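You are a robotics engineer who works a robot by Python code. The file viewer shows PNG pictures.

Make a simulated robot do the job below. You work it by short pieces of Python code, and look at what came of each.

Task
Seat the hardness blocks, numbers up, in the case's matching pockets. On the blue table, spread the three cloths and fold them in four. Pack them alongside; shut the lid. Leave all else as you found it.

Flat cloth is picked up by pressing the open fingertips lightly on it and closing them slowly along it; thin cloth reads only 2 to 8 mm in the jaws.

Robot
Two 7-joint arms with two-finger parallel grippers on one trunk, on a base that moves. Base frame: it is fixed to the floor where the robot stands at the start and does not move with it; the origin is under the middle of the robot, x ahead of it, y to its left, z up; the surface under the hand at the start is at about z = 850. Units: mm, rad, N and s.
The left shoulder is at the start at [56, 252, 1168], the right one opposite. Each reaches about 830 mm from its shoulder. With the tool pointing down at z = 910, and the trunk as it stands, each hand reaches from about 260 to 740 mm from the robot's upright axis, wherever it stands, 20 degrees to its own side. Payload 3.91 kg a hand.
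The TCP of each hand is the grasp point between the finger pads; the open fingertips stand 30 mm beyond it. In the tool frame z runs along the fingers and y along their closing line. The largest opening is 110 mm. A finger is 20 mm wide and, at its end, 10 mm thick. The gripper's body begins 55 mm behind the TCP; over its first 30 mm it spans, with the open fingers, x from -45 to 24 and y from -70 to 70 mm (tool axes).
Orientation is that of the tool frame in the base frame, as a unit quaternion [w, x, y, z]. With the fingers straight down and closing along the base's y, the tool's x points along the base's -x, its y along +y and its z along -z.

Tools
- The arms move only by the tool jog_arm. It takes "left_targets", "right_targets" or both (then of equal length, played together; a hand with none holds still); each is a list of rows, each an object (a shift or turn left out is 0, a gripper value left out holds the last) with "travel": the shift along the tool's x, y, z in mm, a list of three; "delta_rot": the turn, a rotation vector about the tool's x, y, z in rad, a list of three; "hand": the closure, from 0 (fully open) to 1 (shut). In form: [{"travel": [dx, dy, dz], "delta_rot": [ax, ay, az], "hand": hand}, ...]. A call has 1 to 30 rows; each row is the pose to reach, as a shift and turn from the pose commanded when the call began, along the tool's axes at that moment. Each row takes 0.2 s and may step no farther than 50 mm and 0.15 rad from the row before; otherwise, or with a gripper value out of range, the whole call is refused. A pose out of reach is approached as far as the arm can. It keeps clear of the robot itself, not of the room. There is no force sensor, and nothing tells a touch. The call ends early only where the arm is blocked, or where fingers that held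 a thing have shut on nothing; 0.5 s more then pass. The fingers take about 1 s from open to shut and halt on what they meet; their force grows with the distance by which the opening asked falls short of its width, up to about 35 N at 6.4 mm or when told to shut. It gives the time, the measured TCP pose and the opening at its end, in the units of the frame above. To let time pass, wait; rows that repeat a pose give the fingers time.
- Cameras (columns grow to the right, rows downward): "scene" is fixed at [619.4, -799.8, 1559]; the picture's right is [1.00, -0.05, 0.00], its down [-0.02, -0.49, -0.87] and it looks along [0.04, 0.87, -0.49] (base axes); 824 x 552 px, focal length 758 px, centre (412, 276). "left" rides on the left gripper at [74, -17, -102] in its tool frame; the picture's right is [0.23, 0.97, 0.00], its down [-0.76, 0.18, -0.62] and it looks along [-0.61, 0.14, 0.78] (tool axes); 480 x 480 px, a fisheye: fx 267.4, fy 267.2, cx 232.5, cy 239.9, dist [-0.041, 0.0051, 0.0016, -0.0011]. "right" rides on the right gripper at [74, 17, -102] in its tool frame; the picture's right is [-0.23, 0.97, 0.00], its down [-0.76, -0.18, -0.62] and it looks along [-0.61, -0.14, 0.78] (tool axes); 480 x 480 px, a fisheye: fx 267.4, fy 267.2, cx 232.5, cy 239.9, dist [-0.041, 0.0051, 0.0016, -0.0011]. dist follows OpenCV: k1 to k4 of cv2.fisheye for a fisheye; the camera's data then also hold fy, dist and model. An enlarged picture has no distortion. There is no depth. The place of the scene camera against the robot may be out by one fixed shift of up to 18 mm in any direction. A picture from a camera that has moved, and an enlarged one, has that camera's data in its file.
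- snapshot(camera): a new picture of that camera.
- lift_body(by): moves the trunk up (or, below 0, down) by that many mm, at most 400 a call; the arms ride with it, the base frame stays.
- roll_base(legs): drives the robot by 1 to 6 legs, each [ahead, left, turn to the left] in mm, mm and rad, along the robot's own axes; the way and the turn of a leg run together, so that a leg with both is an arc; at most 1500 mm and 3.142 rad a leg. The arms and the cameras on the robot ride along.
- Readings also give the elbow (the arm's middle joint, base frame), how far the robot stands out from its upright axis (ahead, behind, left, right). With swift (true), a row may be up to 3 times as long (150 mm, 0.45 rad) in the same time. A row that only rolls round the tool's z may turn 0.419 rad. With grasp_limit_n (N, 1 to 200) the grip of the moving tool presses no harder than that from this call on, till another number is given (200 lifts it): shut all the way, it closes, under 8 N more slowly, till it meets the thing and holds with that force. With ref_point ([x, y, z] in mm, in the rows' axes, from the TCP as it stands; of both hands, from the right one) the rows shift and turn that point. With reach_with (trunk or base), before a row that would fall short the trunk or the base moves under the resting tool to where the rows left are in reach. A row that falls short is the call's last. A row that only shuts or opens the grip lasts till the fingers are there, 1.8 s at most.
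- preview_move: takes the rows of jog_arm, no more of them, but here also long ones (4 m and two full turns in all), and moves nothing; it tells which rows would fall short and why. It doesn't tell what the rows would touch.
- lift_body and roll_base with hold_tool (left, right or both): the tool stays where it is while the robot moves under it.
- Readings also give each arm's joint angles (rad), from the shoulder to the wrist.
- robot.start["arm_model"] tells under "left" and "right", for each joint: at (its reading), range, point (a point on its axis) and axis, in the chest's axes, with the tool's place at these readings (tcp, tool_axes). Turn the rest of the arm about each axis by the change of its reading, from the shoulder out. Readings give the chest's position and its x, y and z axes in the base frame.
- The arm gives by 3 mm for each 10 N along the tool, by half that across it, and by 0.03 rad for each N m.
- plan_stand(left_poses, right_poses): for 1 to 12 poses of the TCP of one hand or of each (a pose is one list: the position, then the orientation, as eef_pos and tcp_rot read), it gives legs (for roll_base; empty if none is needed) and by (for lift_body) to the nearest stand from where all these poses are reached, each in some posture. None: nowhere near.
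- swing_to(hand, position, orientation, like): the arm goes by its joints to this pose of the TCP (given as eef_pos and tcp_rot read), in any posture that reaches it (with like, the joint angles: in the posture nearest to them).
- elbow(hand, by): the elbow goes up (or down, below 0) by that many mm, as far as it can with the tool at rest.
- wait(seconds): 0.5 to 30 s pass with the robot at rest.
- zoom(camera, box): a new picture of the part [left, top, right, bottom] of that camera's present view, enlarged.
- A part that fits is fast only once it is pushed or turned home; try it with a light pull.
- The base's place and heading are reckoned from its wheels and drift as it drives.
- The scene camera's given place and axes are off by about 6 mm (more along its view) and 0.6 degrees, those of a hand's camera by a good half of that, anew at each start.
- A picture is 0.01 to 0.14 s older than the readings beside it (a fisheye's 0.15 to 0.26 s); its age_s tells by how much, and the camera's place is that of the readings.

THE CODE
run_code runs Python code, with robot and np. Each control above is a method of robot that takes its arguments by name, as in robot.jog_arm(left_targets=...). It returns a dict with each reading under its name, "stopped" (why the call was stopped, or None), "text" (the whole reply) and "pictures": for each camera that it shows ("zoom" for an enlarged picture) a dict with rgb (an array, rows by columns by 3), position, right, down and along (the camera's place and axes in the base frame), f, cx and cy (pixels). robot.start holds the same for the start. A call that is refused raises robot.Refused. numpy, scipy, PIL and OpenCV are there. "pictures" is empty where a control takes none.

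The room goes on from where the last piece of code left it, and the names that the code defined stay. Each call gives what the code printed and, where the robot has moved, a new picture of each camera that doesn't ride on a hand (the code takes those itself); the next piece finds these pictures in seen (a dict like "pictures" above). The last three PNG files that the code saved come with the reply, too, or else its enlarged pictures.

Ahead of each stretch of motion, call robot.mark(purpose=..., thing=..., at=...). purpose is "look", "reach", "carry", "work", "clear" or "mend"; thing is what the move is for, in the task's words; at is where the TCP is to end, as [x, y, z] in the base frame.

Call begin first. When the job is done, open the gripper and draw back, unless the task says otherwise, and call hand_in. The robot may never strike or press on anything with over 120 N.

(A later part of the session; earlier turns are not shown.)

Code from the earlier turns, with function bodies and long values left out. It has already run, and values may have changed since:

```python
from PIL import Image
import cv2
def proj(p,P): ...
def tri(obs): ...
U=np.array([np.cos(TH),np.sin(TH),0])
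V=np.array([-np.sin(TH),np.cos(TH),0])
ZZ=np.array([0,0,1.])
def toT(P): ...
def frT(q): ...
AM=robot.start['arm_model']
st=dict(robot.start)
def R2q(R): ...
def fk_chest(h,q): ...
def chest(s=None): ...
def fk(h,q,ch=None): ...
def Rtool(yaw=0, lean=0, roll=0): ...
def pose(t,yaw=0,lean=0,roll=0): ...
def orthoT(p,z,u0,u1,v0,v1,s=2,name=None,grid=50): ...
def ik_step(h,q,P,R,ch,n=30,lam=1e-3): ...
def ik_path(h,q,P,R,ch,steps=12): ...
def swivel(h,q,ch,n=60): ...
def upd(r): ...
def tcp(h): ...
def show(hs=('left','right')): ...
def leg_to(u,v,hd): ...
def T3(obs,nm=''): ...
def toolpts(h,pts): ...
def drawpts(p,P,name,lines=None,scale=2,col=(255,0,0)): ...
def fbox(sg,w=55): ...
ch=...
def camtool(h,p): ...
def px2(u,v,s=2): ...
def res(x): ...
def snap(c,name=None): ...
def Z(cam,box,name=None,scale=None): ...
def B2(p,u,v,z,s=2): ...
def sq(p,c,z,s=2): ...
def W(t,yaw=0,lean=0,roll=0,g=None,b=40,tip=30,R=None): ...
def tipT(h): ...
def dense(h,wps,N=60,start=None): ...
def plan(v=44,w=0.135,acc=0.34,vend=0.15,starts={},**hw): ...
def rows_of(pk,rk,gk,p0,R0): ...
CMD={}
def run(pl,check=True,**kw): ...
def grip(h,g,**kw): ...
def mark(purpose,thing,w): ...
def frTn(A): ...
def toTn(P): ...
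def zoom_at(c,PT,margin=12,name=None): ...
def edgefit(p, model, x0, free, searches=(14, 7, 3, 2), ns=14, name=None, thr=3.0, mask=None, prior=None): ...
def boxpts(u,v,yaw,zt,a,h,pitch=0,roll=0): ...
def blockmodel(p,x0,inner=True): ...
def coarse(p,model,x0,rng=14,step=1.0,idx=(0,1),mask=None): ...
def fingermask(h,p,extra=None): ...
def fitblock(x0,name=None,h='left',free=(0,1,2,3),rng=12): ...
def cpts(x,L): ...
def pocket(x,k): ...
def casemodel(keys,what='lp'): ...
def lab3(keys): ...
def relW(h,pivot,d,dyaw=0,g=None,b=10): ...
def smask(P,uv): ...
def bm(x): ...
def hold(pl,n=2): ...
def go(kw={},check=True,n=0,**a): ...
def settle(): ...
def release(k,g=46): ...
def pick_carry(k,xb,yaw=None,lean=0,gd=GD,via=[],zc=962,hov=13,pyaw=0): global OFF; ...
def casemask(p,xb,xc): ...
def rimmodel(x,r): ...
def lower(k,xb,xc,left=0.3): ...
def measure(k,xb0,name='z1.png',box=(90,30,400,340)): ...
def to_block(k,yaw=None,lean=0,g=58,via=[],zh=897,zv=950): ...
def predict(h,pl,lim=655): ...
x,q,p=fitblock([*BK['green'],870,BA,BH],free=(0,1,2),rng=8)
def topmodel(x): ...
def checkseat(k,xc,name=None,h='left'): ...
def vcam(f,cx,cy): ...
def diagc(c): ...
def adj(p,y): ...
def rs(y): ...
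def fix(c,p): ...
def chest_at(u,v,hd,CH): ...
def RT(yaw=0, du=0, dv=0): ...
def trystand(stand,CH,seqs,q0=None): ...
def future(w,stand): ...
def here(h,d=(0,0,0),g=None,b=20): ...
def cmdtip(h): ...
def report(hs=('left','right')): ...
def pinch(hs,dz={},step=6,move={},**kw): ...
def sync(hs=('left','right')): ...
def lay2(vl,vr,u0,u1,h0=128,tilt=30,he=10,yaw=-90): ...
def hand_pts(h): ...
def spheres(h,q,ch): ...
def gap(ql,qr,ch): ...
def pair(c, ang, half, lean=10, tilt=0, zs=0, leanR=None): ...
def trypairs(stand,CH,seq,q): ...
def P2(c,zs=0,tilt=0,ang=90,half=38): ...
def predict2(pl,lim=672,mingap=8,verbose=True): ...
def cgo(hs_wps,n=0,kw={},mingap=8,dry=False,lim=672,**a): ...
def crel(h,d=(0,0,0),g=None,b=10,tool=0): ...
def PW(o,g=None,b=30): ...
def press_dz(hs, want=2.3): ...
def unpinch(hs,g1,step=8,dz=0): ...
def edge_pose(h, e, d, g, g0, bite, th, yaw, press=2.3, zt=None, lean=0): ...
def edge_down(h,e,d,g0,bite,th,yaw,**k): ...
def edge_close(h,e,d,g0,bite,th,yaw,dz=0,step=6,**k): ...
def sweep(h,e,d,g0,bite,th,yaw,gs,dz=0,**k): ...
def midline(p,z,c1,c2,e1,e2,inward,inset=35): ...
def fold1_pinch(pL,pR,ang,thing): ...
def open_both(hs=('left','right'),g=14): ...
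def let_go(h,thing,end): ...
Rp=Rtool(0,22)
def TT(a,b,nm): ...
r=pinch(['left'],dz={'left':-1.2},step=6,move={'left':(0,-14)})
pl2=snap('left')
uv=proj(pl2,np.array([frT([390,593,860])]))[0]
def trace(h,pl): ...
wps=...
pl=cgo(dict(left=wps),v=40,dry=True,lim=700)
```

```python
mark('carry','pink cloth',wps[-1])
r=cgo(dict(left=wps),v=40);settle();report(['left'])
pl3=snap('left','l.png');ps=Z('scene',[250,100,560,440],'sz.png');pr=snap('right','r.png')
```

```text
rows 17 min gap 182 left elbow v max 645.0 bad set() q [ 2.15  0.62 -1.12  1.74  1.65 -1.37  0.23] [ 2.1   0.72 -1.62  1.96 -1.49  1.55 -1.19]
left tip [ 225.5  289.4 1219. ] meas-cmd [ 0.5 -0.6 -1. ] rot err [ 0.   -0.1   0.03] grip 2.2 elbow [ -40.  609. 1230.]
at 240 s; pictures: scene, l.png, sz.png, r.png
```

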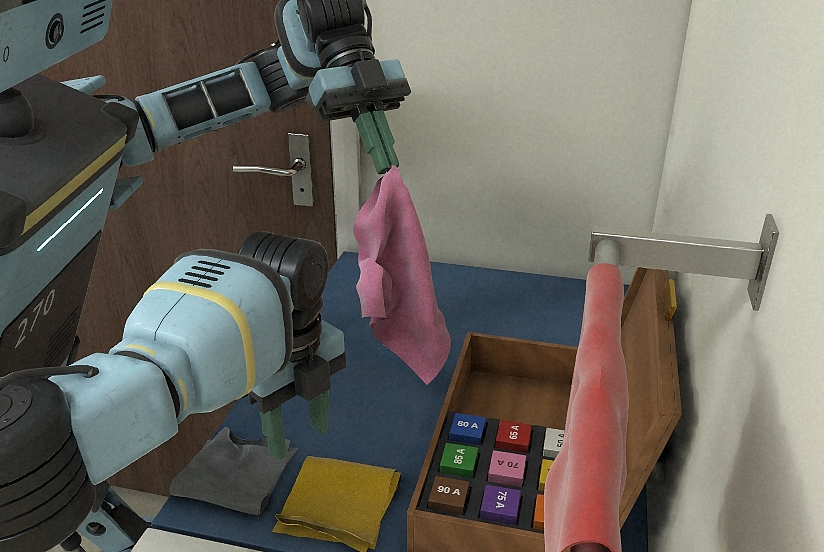

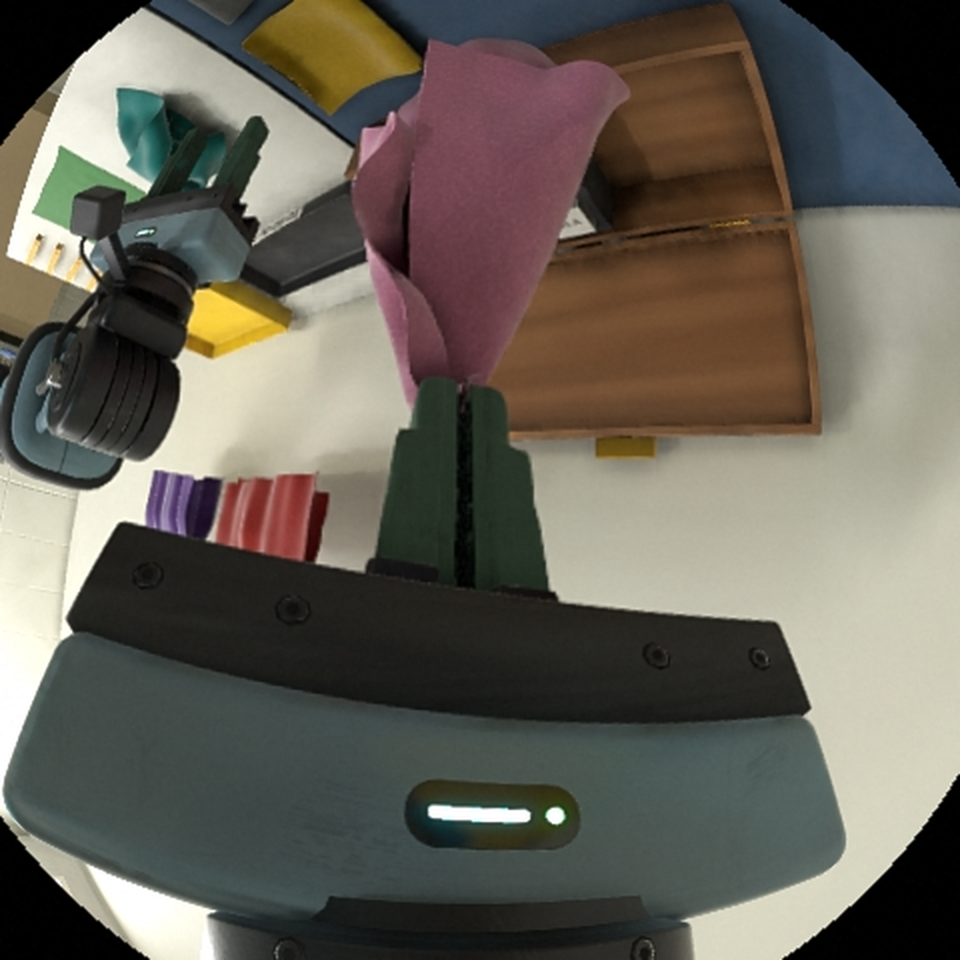

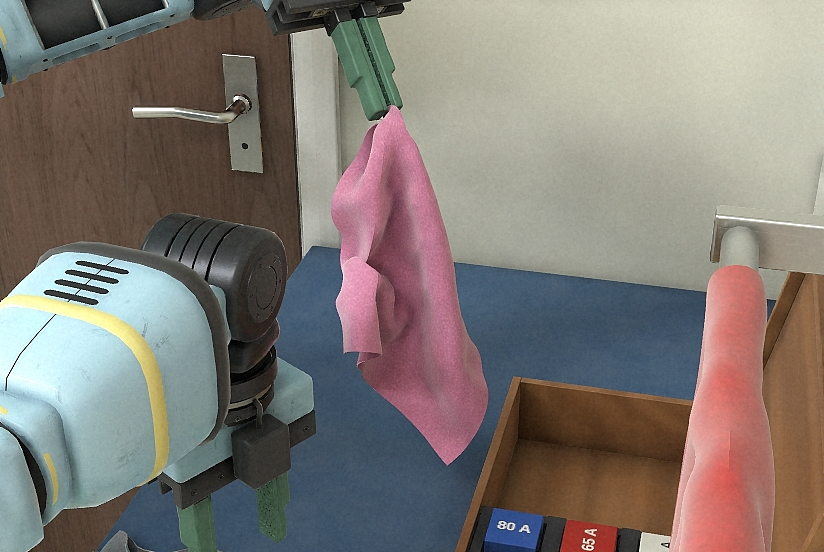

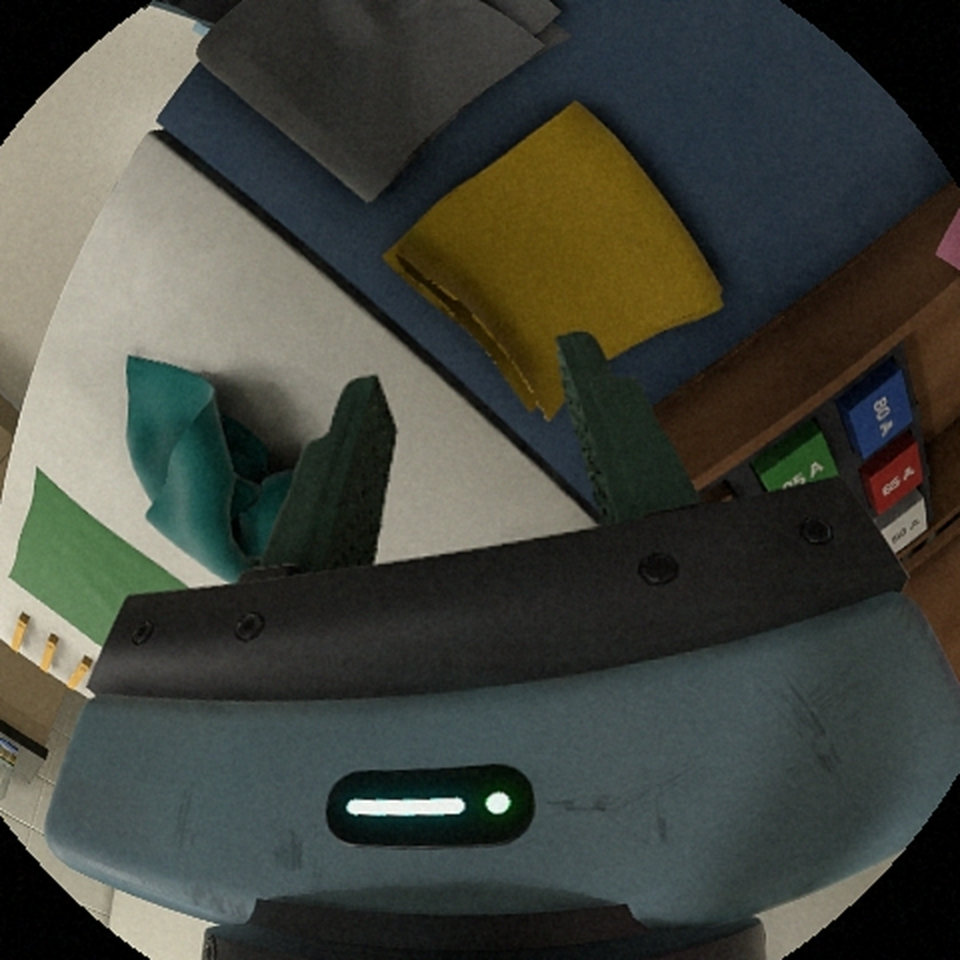

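```python
pa=Z('left',[150,0,330,180],'lz.png');pb=Z('scene',[330,230,480,390],'sz.png')
```

```text
at 242 s; pictures: lz.png, sz.png
```

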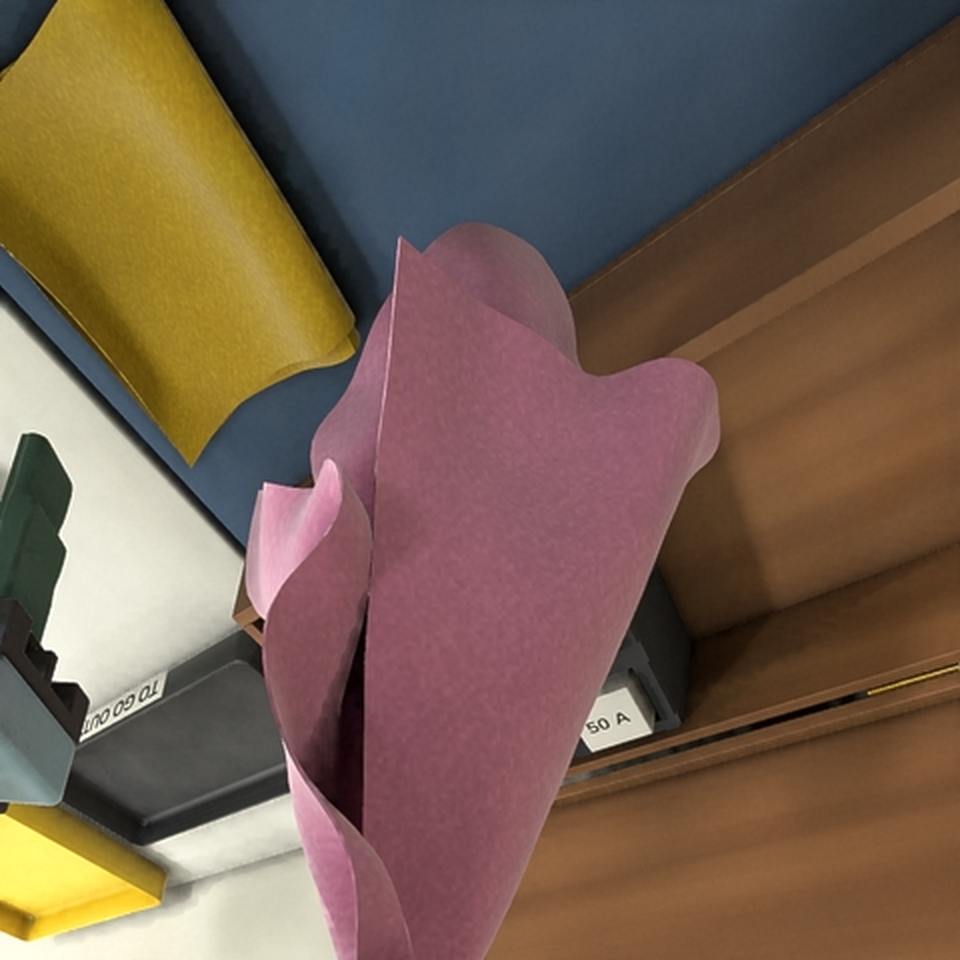

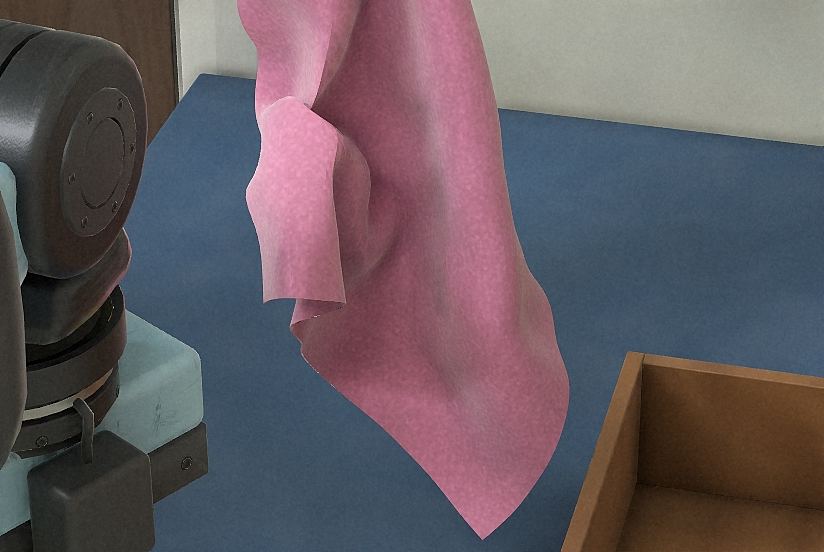

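```python
Dp=T3([(pa,*px2(265,484,2)),(pb,263,303)],'D')
def closest(p1,a,p2,cands):
    for c in cands: T3([(p1,*px2(*a,2)),(p2,*c)],str((a,c)))
closest(pa,(330,459),pb,[(247,192),(256,120),(290,97)])
closest(pa,(310,488),pb,[(300,299),(345,303)])
closest(pa,(245,565),pb,[(345,303),(335,200),(335,160),(290,97)])
closest(pa,(264,618),pb,[(290,97),(335,130),(312,110)])
closest(pa,(401,237),pb,[(292,325),(302,355),(247,192),(256,120)])
closest(pa,(312,445),pb,[(302,355),(483,540)])
print(toT(pb['position']),toT(pa['position']))
print('left tip in scene', proj(ps,np.array([tcp('left')[0]+30*tcp('left')[1][:,2]])))
```

```text
D [ 214.7  205.2 1052.2] [1.1 1.1]
((330, 459), (247, 192)) [ 201.8  243.  1076.2] [5.8 5.8]
((330, 459), (256, 120)) [ 196.1  258.7 1096.1] [1.3 1.3]
((330, 459), (290, 97)) [ 200.3  264.4 1101.5] [5.7 5.7]
((310, 488), (300, 299)) [ 224.3  214.5 1049.6] [0.1 0.1]
((310, 488), (345, 303)) [ 233.2  214.7 1047.3] [7.8 7.8]
((245, 565), (345, 303)) [ 236.7  191.  1061.8] [11.2 11.2]
((245, 565), (335, 200)) [ 224.3  215.5 1087.3] [13. 13.]
((245, 565), (335, 160)) [ 220.1  225.2 1097.3] [14.4 14.4]
((245, 565), (290, 97)) [ 205.   240.1 1114.1] [8.8 8.8]
((264, 618), (290, 97)) [ 210.8  235.5 1118. ] [4.6 4.6]
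((264, 618), (335, 130)) [ 223.1  227.6 1108.9] [11. 11.]
((264, 618), (312, 110)) [ 216.4  232.4 1114.3] [7.9 7.9]
((401, 237), (292, 325)) [ 208.7  252.6 1012. ] [0.2 0.2]
((401, 237), (302, 355)) [ 213.3  247.8 1002. ] [0.9 0.9]
((401, 237), (247, 192)) [ 188.5  274.  1056.2] [3.2 3.2]
((401, 237), (256, 120)) [ 184.   286.9 1078.9] [1.2 1.2]
((312, 445), (302, 355)) [ 226.1  208.9 1029.3] [0.4 0.4]
((312, 445), (483, 540)) [277.6 174.7 975. ] [25.4 25.4]
[ 466.01 -544.72 1554.67] [ 111.77  380.55 1264.52]
left tip in scene [[386.36 108.53]]
at 242 s; pictures: none, as the robot has not moved
```

```python
Rd=Rtool(28,60);f=np.array([Rd[:,2]@U,Rd[:,2]@V,Rd[2,2]]);print(f)
tg=np.array([228,212,1062.])
wps=[W(tg-115*f+[10,-25,-25],R=Rtool(10,42),g=40,b=40),W(tg-62*f,R=Rd,g=34)]
pl=cgo(dict(right=wps),dry=True);trace('right',pl)
print(np.array(AM['right']['range']).T)
print(robot.preview_move(right_targets=rows_of(*pl['right']))['text'])
```

```text
[ 0.76  0.41 -0.5 ]
rows 14 min gap 138 left elbow v max 609.0 bad set() q [ 2.17  0.62 -1.14  1.74  1.67 -1.35  0.23] [ 2.32  0.5  -1.74  2.4  -2.43  1.44 -1.4 ]
0 [183.  54. 981.] [ 2.12  0.7  -1.62  1.98 -1.51  1.56 -1.19] [ 112. -246. 1200.] 0.0
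1 [180.  62. 991.] [ 2.14  0.68 -1.62  2.03 -1.55  1.57 -1.19] [ 113. -241. 1208.] 0.0
2 [ 176.   73. 1005.] [ 2.18  0.65 -1.62  2.08 -1.6   1.58 -1.19] [ 115. -232. 1220.] 0.0
3 [ 172.   84. 1020.] [ 2.22  0.62 -1.61  2.14 -1.65  1.6  -1.19] [ 117. -222. 1231.] 0.0
4 [ 168.   95. 1035.] [ 2.25  0.59 -1.61  2.18 -1.7   1.61 -1.2 ] [ 118. -212. 1243.] 0.0
5 [ 164.  106. 1050.] [ 2.29  0.55 -1.61  2.23 -1.75  1.62 -1.21] [ 118. -202. 1255.] 0.0
6 [ 159.  118. 1065.] [ 2.33  0.52 -1.6   2.27 -1.81  1.64 -1.23] [ 117. -191. 1267.] 0.0
7 [ 158.  131. 1078.] [ 2.35  0.49 -1.61  2.29 -1.87  1.64 -1.25] [ 117. -181. 1276.] 0.0
8 [ 160.  144. 1086.] [ 2.37  0.46 -1.62  2.32 -1.96  1.63 -1.29] [ 116. -173. 1282.] 0.0
9 [ 164.  156. 1091.] [ 2.37  0.47 -1.65  2.35 -2.08  1.59 -1.32] [ 117. -176. 1279.] 0.0
10 [ 169.  168. 1093.] [ 2.35  0.48 -1.67  2.38 -2.2   1.54 -1.35] [ 118. -179. 1275.] 0.0
11 [ 175.  177. 1093.] [ 2.34  0.49 -1.7   2.39 -2.31  1.49 -1.37] [ 119. -182. 1269.] 0.0
12 [ 178.  183. 1093.] [ 2.33  0.5  -1.72  2.39 -2.39  1.46 -1.39] [ 120. -184. 1265.] 0.0
13 [ 181.  187. 1093.] [ 2.32  0.5  -1.74  2.4  -2.43  1.44 -1.4 ] [ 120. -186. 1262.] 0.0
[[-1.15 -0.4  -2.57  0.03 -2.86 -2.01 -3.  ]
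 [ 2.97  2.57  2.57  2.51  2.86  2.01  3.  ]]
every row is in reach
at 242 s; pictures: scene
```

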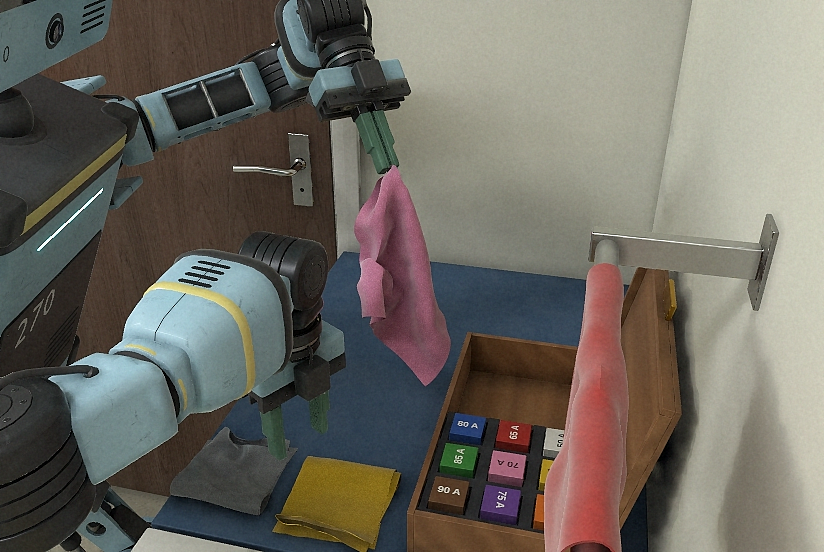

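```python
Rd=Rtool(30,55);f=np.array([Rd[:,2]@U,Rd[:,2]@V,Rd[2,2]]);print(f)
wps=[W([165,125,1065],R=Rtool(10,40),g=40,b=40),W(tg-58*f,R=Rd,g=34)]
mark('reach','pink cloth',W(tg,R=Rd))
r=cgo(dict(right=wps));settle();report()
pr=snap('right','r.png');pb=Z('scene',[310,230,460,390],'sz.png');pa=Z('left',[110,0,290,180],'lz.png')
```

```text
[ 0.71  0.41 -0.57]
rows 13 min gap 134 left elbow v max 609.0 bad set() q [ 2.17  0.62 -1.14  1.74  1.67 -1.35  0.23] [ 2.31  0.53 -1.68  2.34 -2.3   1.37 -1.53]
left tip [ 225.7  289.5 1219.5] meas-cmd [ 0.7 -0.5 -0.5] rot err [ 0.   -0.1   0.03] grip 2.2 elbow [ -39.  608. 1230.]
right tip [ 187.   187.5 1095.7] meas-cmd [ 0.2 -0.8  0.4] rot err [ 0.01 -0.03  0.44] grip 35.3 elbow [ 118. -196. 1262.]
at 245 s; pictures: scene, r.png, sz.png, lz.png
```

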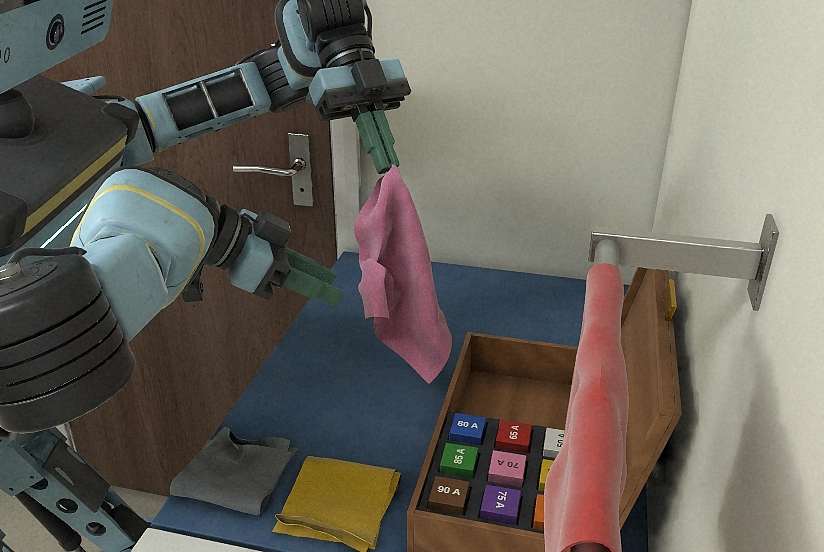

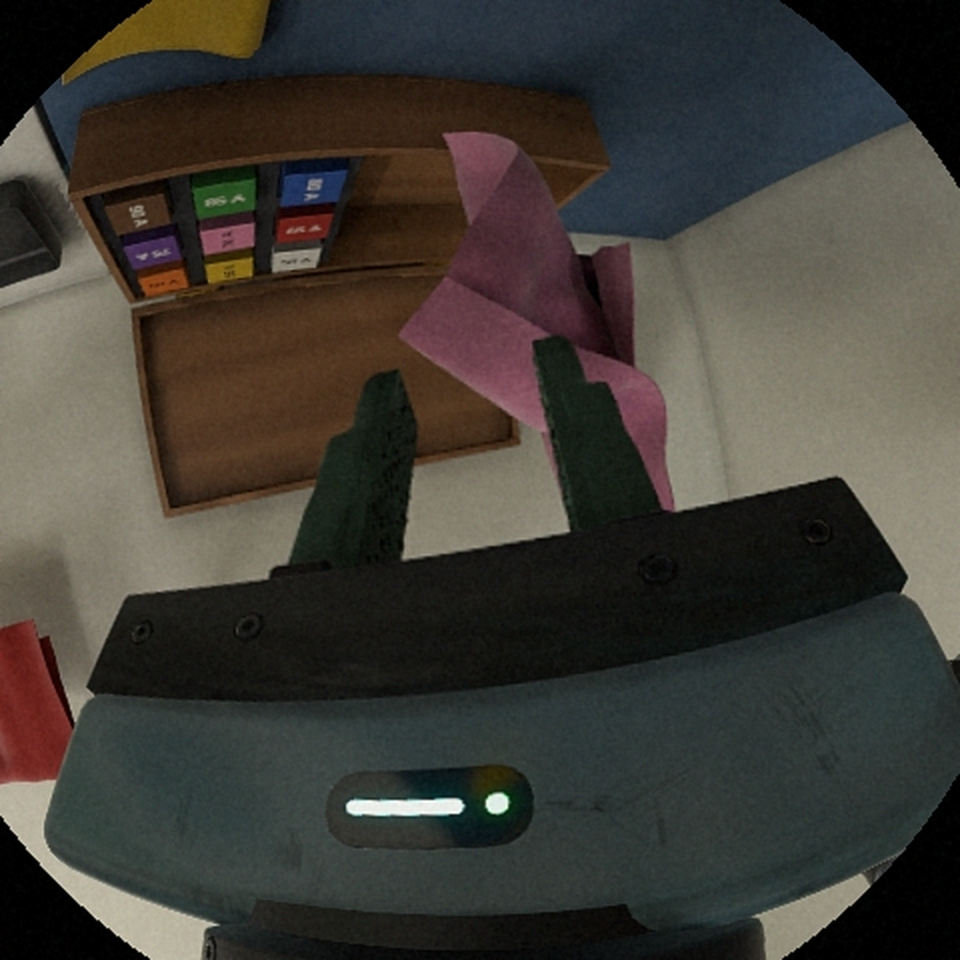

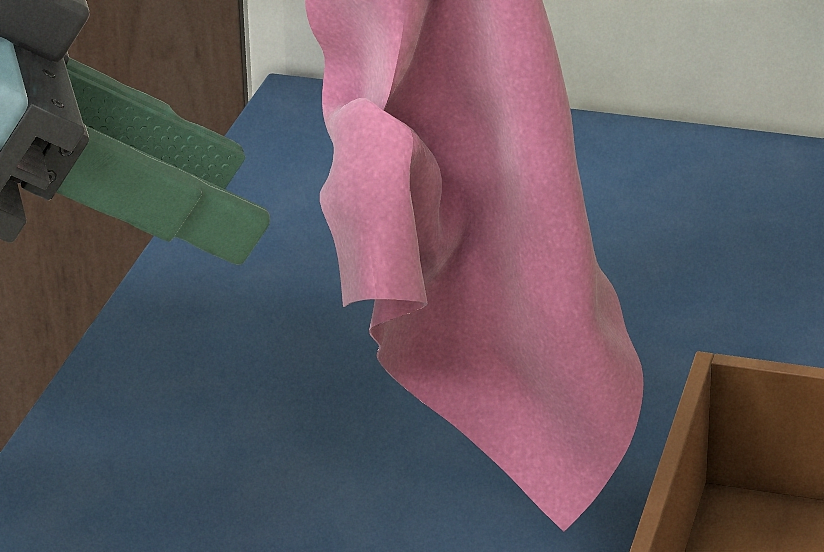

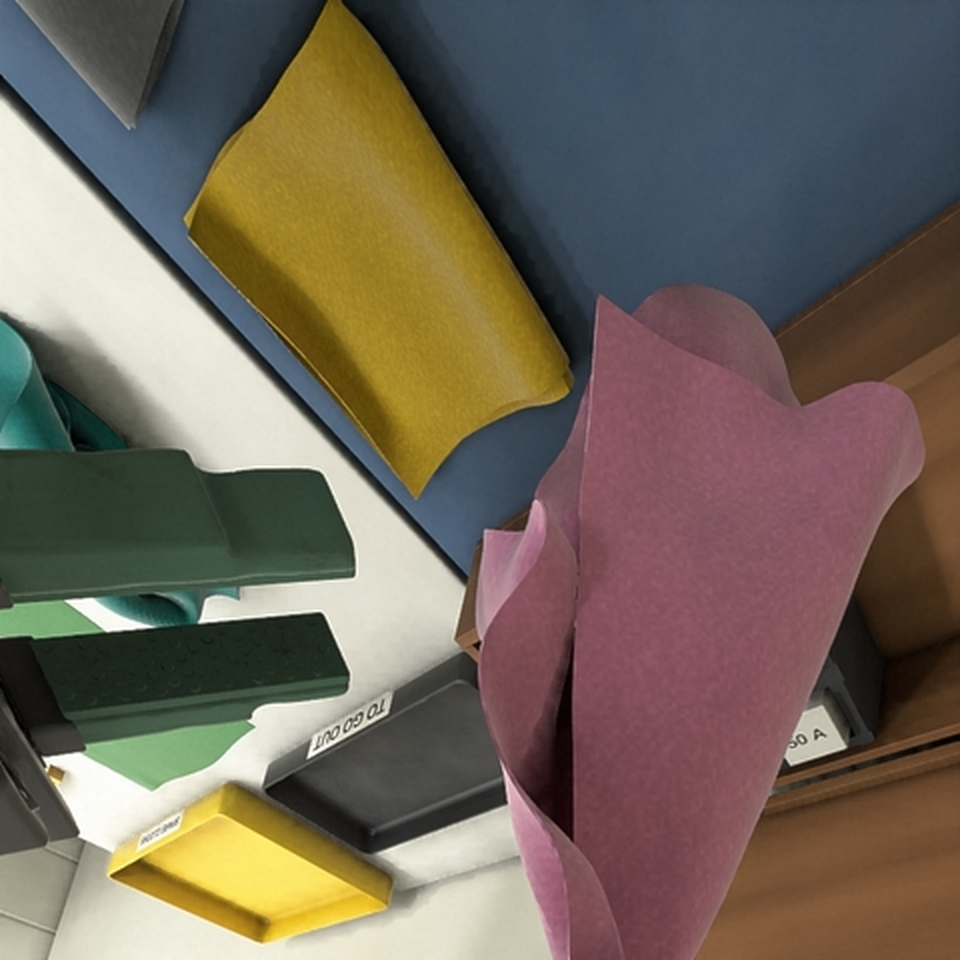

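```python
prz=Z('right',[170,50,350,230],'rz.png')
for a in [(400,335),(446,277),(445,133),(630,244)]:
    for c in [(343,307),(426,303),(563,531),(378,355)]:
        X,res=tri([(pr,*px2(*a,2)),(pb,*c)])
        if res.max()<6: print(a,c,toT(X).round(1),res)
    for c in [(485,530),(598,295)]:
        X,res=tri([(pr,*px2(*a,2)),(pa,*px2(*c,2))])
        if res.max()<6: print(a,'L',c,toT(X).round(1),res)
T3([(pa,*px2(485,530,2)),(pb,343,307)],'D L+S')
# finger tips check
p,R=tcp('right')
for s in (1,-1):
    for x in (10,-10):
        P=p+30*R[:,2]+s*17.6*R[:,1]+x*R[:,0];print(s,x,proj(pb,P[None]).round(),(proj(pa,P[None])*2).round(),(proj(pr,P[None])*2).round())
```

```text
(400, 335) (343, 307) [ 225.6  181.7 1067.9] [1.1 1.1]
(400, 335) (426, 303) [ 251.8  191.9 1063.8] [2.2 2.2]
(446, 277) (343, 307) [ 218.6  201.2 1052. ] [1.3 1.3]
(446, 277) (426, 303) [ 244.5  214.7 1045.3] [5.1 5.1]
(446, 277) (378, 355) [ 232.3  203.3 1040.9] [5.8 5.8]
(446, 277) L (485, 530) [ 219.7  200.8 1050.7] [0.2 0.2]
(445, 133) (563, 531) [289.4 250.7 930.3] [1.4 1.4]
(445, 133) L (598, 295) [228.3 222.5 971.5] [5. 5.]
(630, 244) L (598, 295) [ 194.5  266.6 1047.2] [0.5 0.5]
D L+S [ 218.7  202.3 1052.8] [0.2 0.2]
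1 10 [[216. 208.]] [[319. 490.]] [[528. 341.]]
1 -10 [[246. 164.]] [[352. 568.]] [[540. 405.]]
-1 10 [[234. 260.]] [[317. 594.]] [[400. 368.]]
-1 -10 [[265. 214.]] [[346. 659.]] [[419. 428.]]
at 245 s; pictures: rz.png
```

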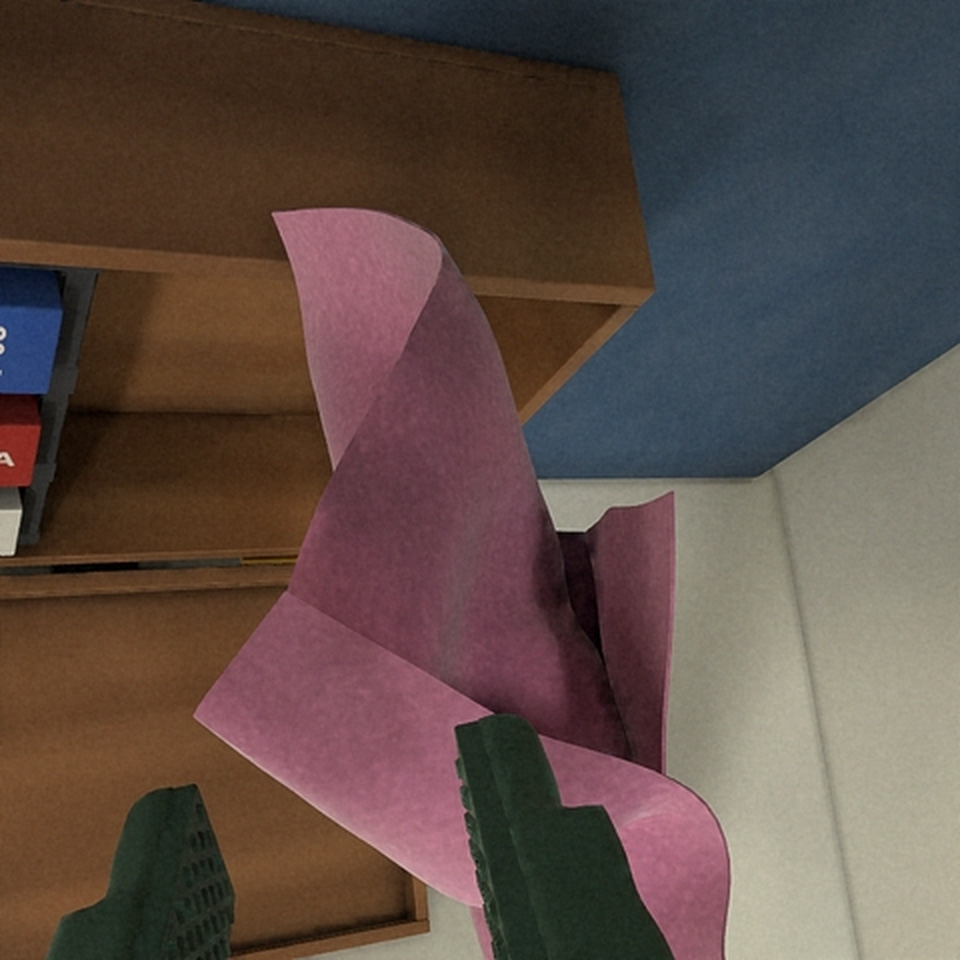

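```python
def match(p1,pt,p2,poly,s2=1):
    poly=np.array(poly,float);best=None
    for i in range(len(poly)-1):
        for t in np.linspace(0,1,21):
            c=poly[i]*(1-t)+poly[i+1]*t
            X,res=tri([(p1,*pt),(p2,*(px2(*c,2) if s2==2 else c))])
            if best is None or res.max()<best[0]: best=(res.max(),toT(X),c)
    return best
Dp=T3([(prz,*px2(287,592,2)),(pb,343,307),(pa,*px2(485,530,2))],'D')
cd=[(287,592),(400,661),(500,718),(560,740),(660,773),(705,805),(730,860)]
hem=[(287,592),(240,655),(195,715)]
for pt in [(340,275),(335,245),(321,200),(333,165)]:
    print('CD',pt,match(pb,pt,prz,cd,2))
for pt in [(360,301),(380,299),(400,300),(426,303)]:
    print('hem',pt,match(pb,pt,prz,hem,2))
p,R=tcp('right');print('tool axes in table', [np.round([R[:,k]@U,R[:,k]@V,R[2,k]],2) for k in range(3)])
```

```text
D [ 218.9  201.6 1052.1] [1.1 1.  0.4]
CD (340, 275) (np.float64(0.1), array([ 214.91,  210.64, 1060.5 ]), array([354.8, 633.4]))
CD (335, 245) (np.float64(0.0), array([ 210.91,  217.89, 1068.2 ]), array([410. , 666.7]))
CD (321, 200) (np.float64(0.0), array([ 202.75,  227.83, 1080.  ]), array([495.  , 715.15]))
CD (333, 165) (np.float64(0.1), array([ 202.82,  242.29, 1086.5 ]), array([570. , 743.3]))
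hem (360, 301) (np.float64(0.4), array([ 230.51,  184.56, 1067.7 ]), array([197.25, 712.  ]))
hem (380, 299) (np.float64(1.3), array([ 237.02,  186.55, 1067.3 ]), array([195., 715.]))
hem (400, 300) (np.float64(1.8), array([ 243.25,  189.4 , 1065.6 ]), array([197.25, 712.  ]))
hem (426, 303) (np.float64(2.1), array([ 251.95,  191.74, 1064.1 ]), array([195., 715.]))
tool axes in table [array([-0.5 , -0.28, -0.82]), array([-0.5 ,  0.87,  0.01]), array([ 0.71,  0.41, -0.57])]
at 245 s; pictures: none, as the robot has not moved
```

```python
im=Image.fromarray(pa['rgb']).resize((960,960),Image.LANCZOS);a=np.array(im)
pts={'D':(218.9,201.6,1052.1),'c1':(214.9,210.6,1060.5),'c2':(210.9,217.9,1068.2),'c3':(202.75,227.8,1080),'c4':(202.8,242.3,1086.5),'h1':(237,186.5,1067.3),'h2':(252,191.7,1064),'h3':(226,197,1056)}
for k,P in pts.items():
    uv=(proj(pa,frT(P)[None])[0]+0.5)*2;cv2.circle(a,tuple(int(x) for x in uv),3,(255,255,0),-1);cv2.putText(a,k,(int(uv[0])+4,int(uv[1])),0,0.4,(255,255,0),1)
Image.fromarray(a[440:720,400:680]).resize((980,980),Image.LANCZOS).save('a.png')
pb2=Z('scene',[350,280,410,340],'sz.png')
pr2=Z('right',[185,110,275,200],'rz.png')
```

```text
at 245 s; pictures: a.png, sz.png, rz.png
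```

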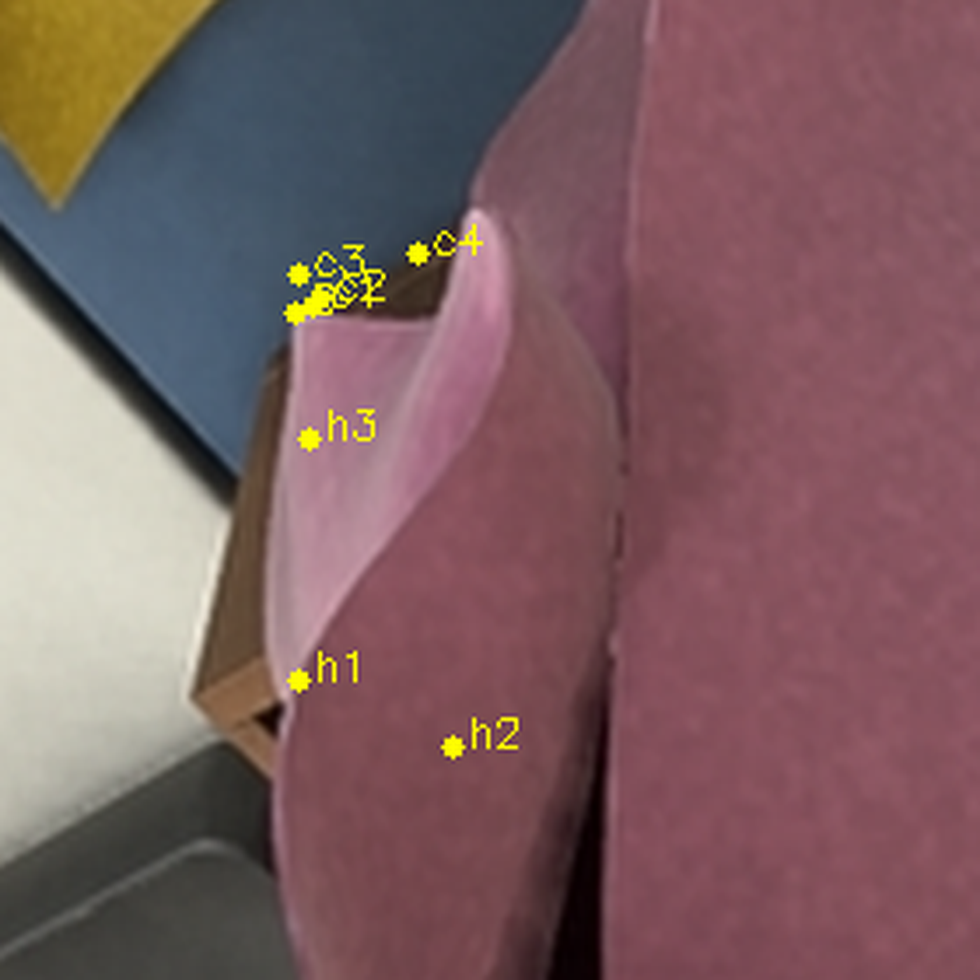

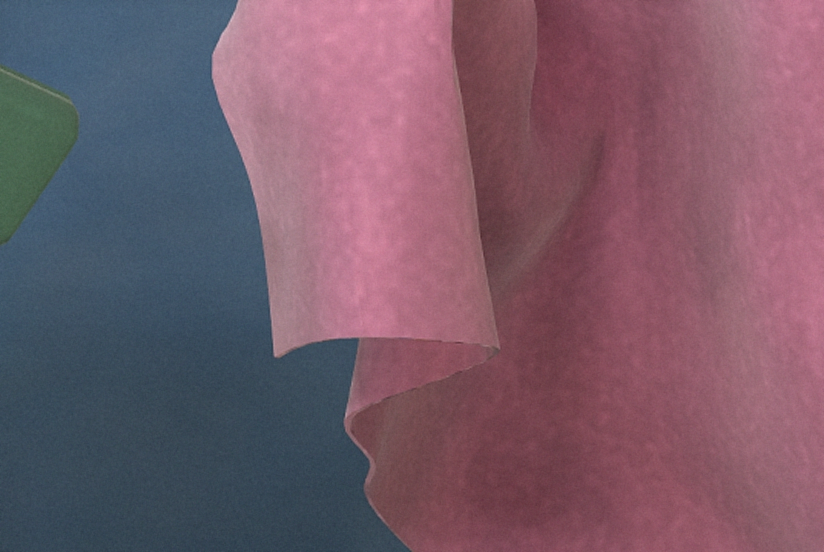

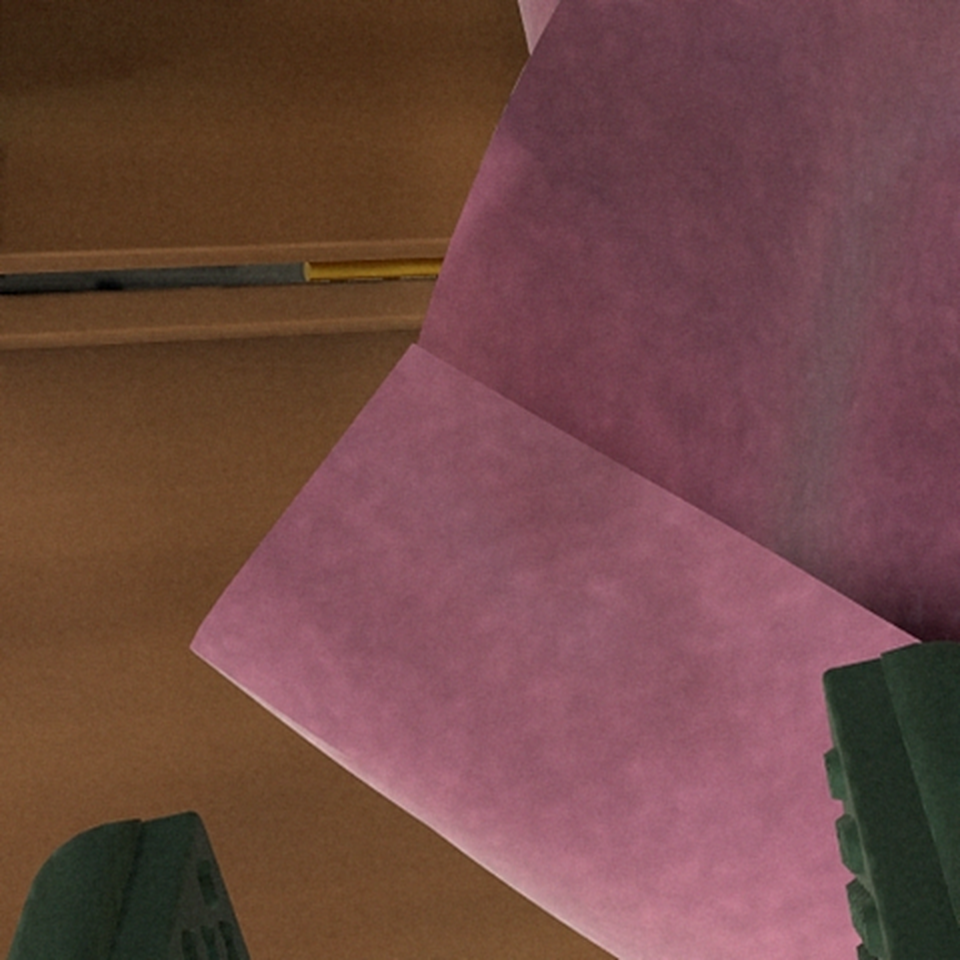

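```python
tg=np.array([219,202,1060.])+16*f;print(tg)
w=W(tg,R=Rd,g=58)
mark('reach','pink cloth',w)
r=cgo(dict(right=[W(tg-34*f,R=Rd,g=58,b=10),w]),v=22,vend=0.1,n=1);settle();report(['right'])
pr2=Z('right',[140,100,340,300],'rz.png');pb2=Z('scene',[330,260,430,360],'sz.png')
```

```text
[ 230.35  208.55 1050.82]
rows 6 min gap 123 left elbow v max 609.0 bad set() q [ 2.17  0.62 -1.14  1.74  1.67 -1.35  0.23] [ 2.22  0.49 -1.77  2.19 -2.44  1.26 -1.55]
right tip [ 230.6  208.  1050.8] meas-cmd [ 0.2 -0.5 -0.1] rot err [-0.    0.07  0.45] grip 58.3 elbow [ 130. -181. 1229.]
at 247 s; pictures: scene, rz.png, sz.png
```

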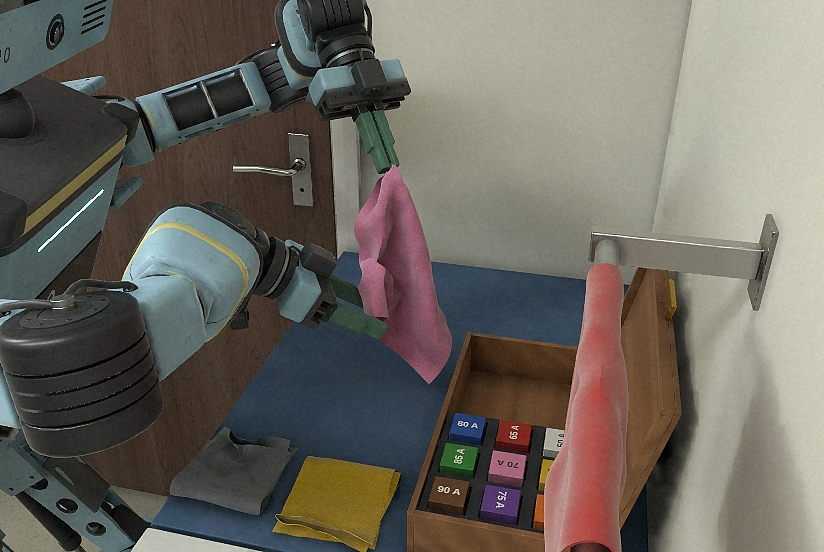

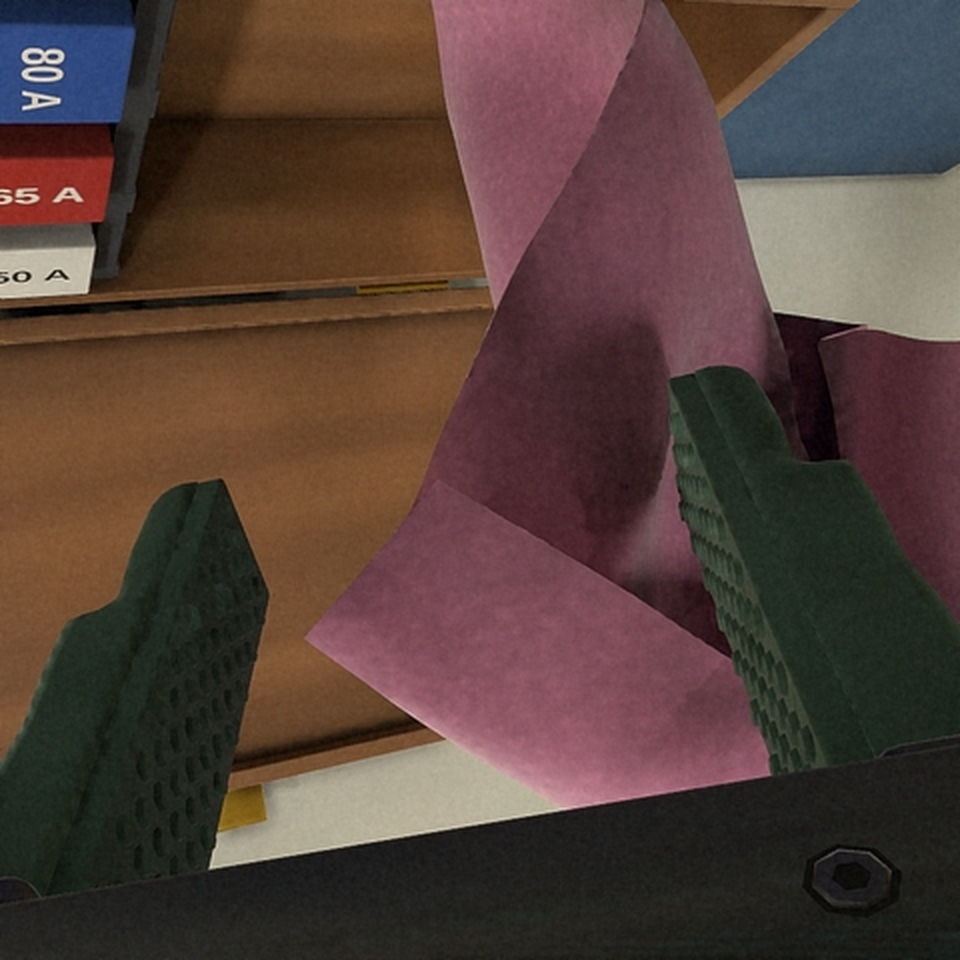

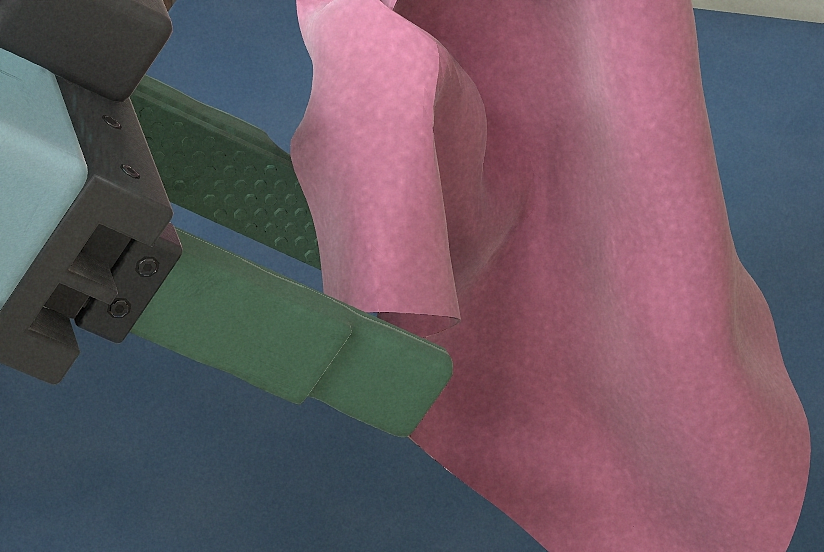

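```python
p0,R0=CMD['right'];gs=np.array([50,42,34,26,18,12,0,0.]);fr=np.minimum(1,np.arange(1,9)/3)
mark('work','pink cloth',p0-3*R0[:,2]+2*ZZ)
r=run({'right':(p0+fr[:,None]*(-3*R0[:,2]+2.5*ZZ),np.repeat(R0[None],8,0),gs,p0,R0)},check=False)
if r.get('stopped'):sync()
settle();report(['right'])
pr2=Z('right',[140,100,340,300],'rz.png');pb2=Z('scene',[330,260,430,360],'sz.png');pa2=Z('left',[150,20,250,120],'lz.png')
```

```text
right tip [ 228.4  206.4 1055.3] meas-cmd [ 0.1 -0.9  0.2] rot err [-0.    0.07  0.45] grip 2.2 elbow [ 129. -183. 1231.]
at 255 s; pictures: scene, rz.png, sz.png, lz.png
```

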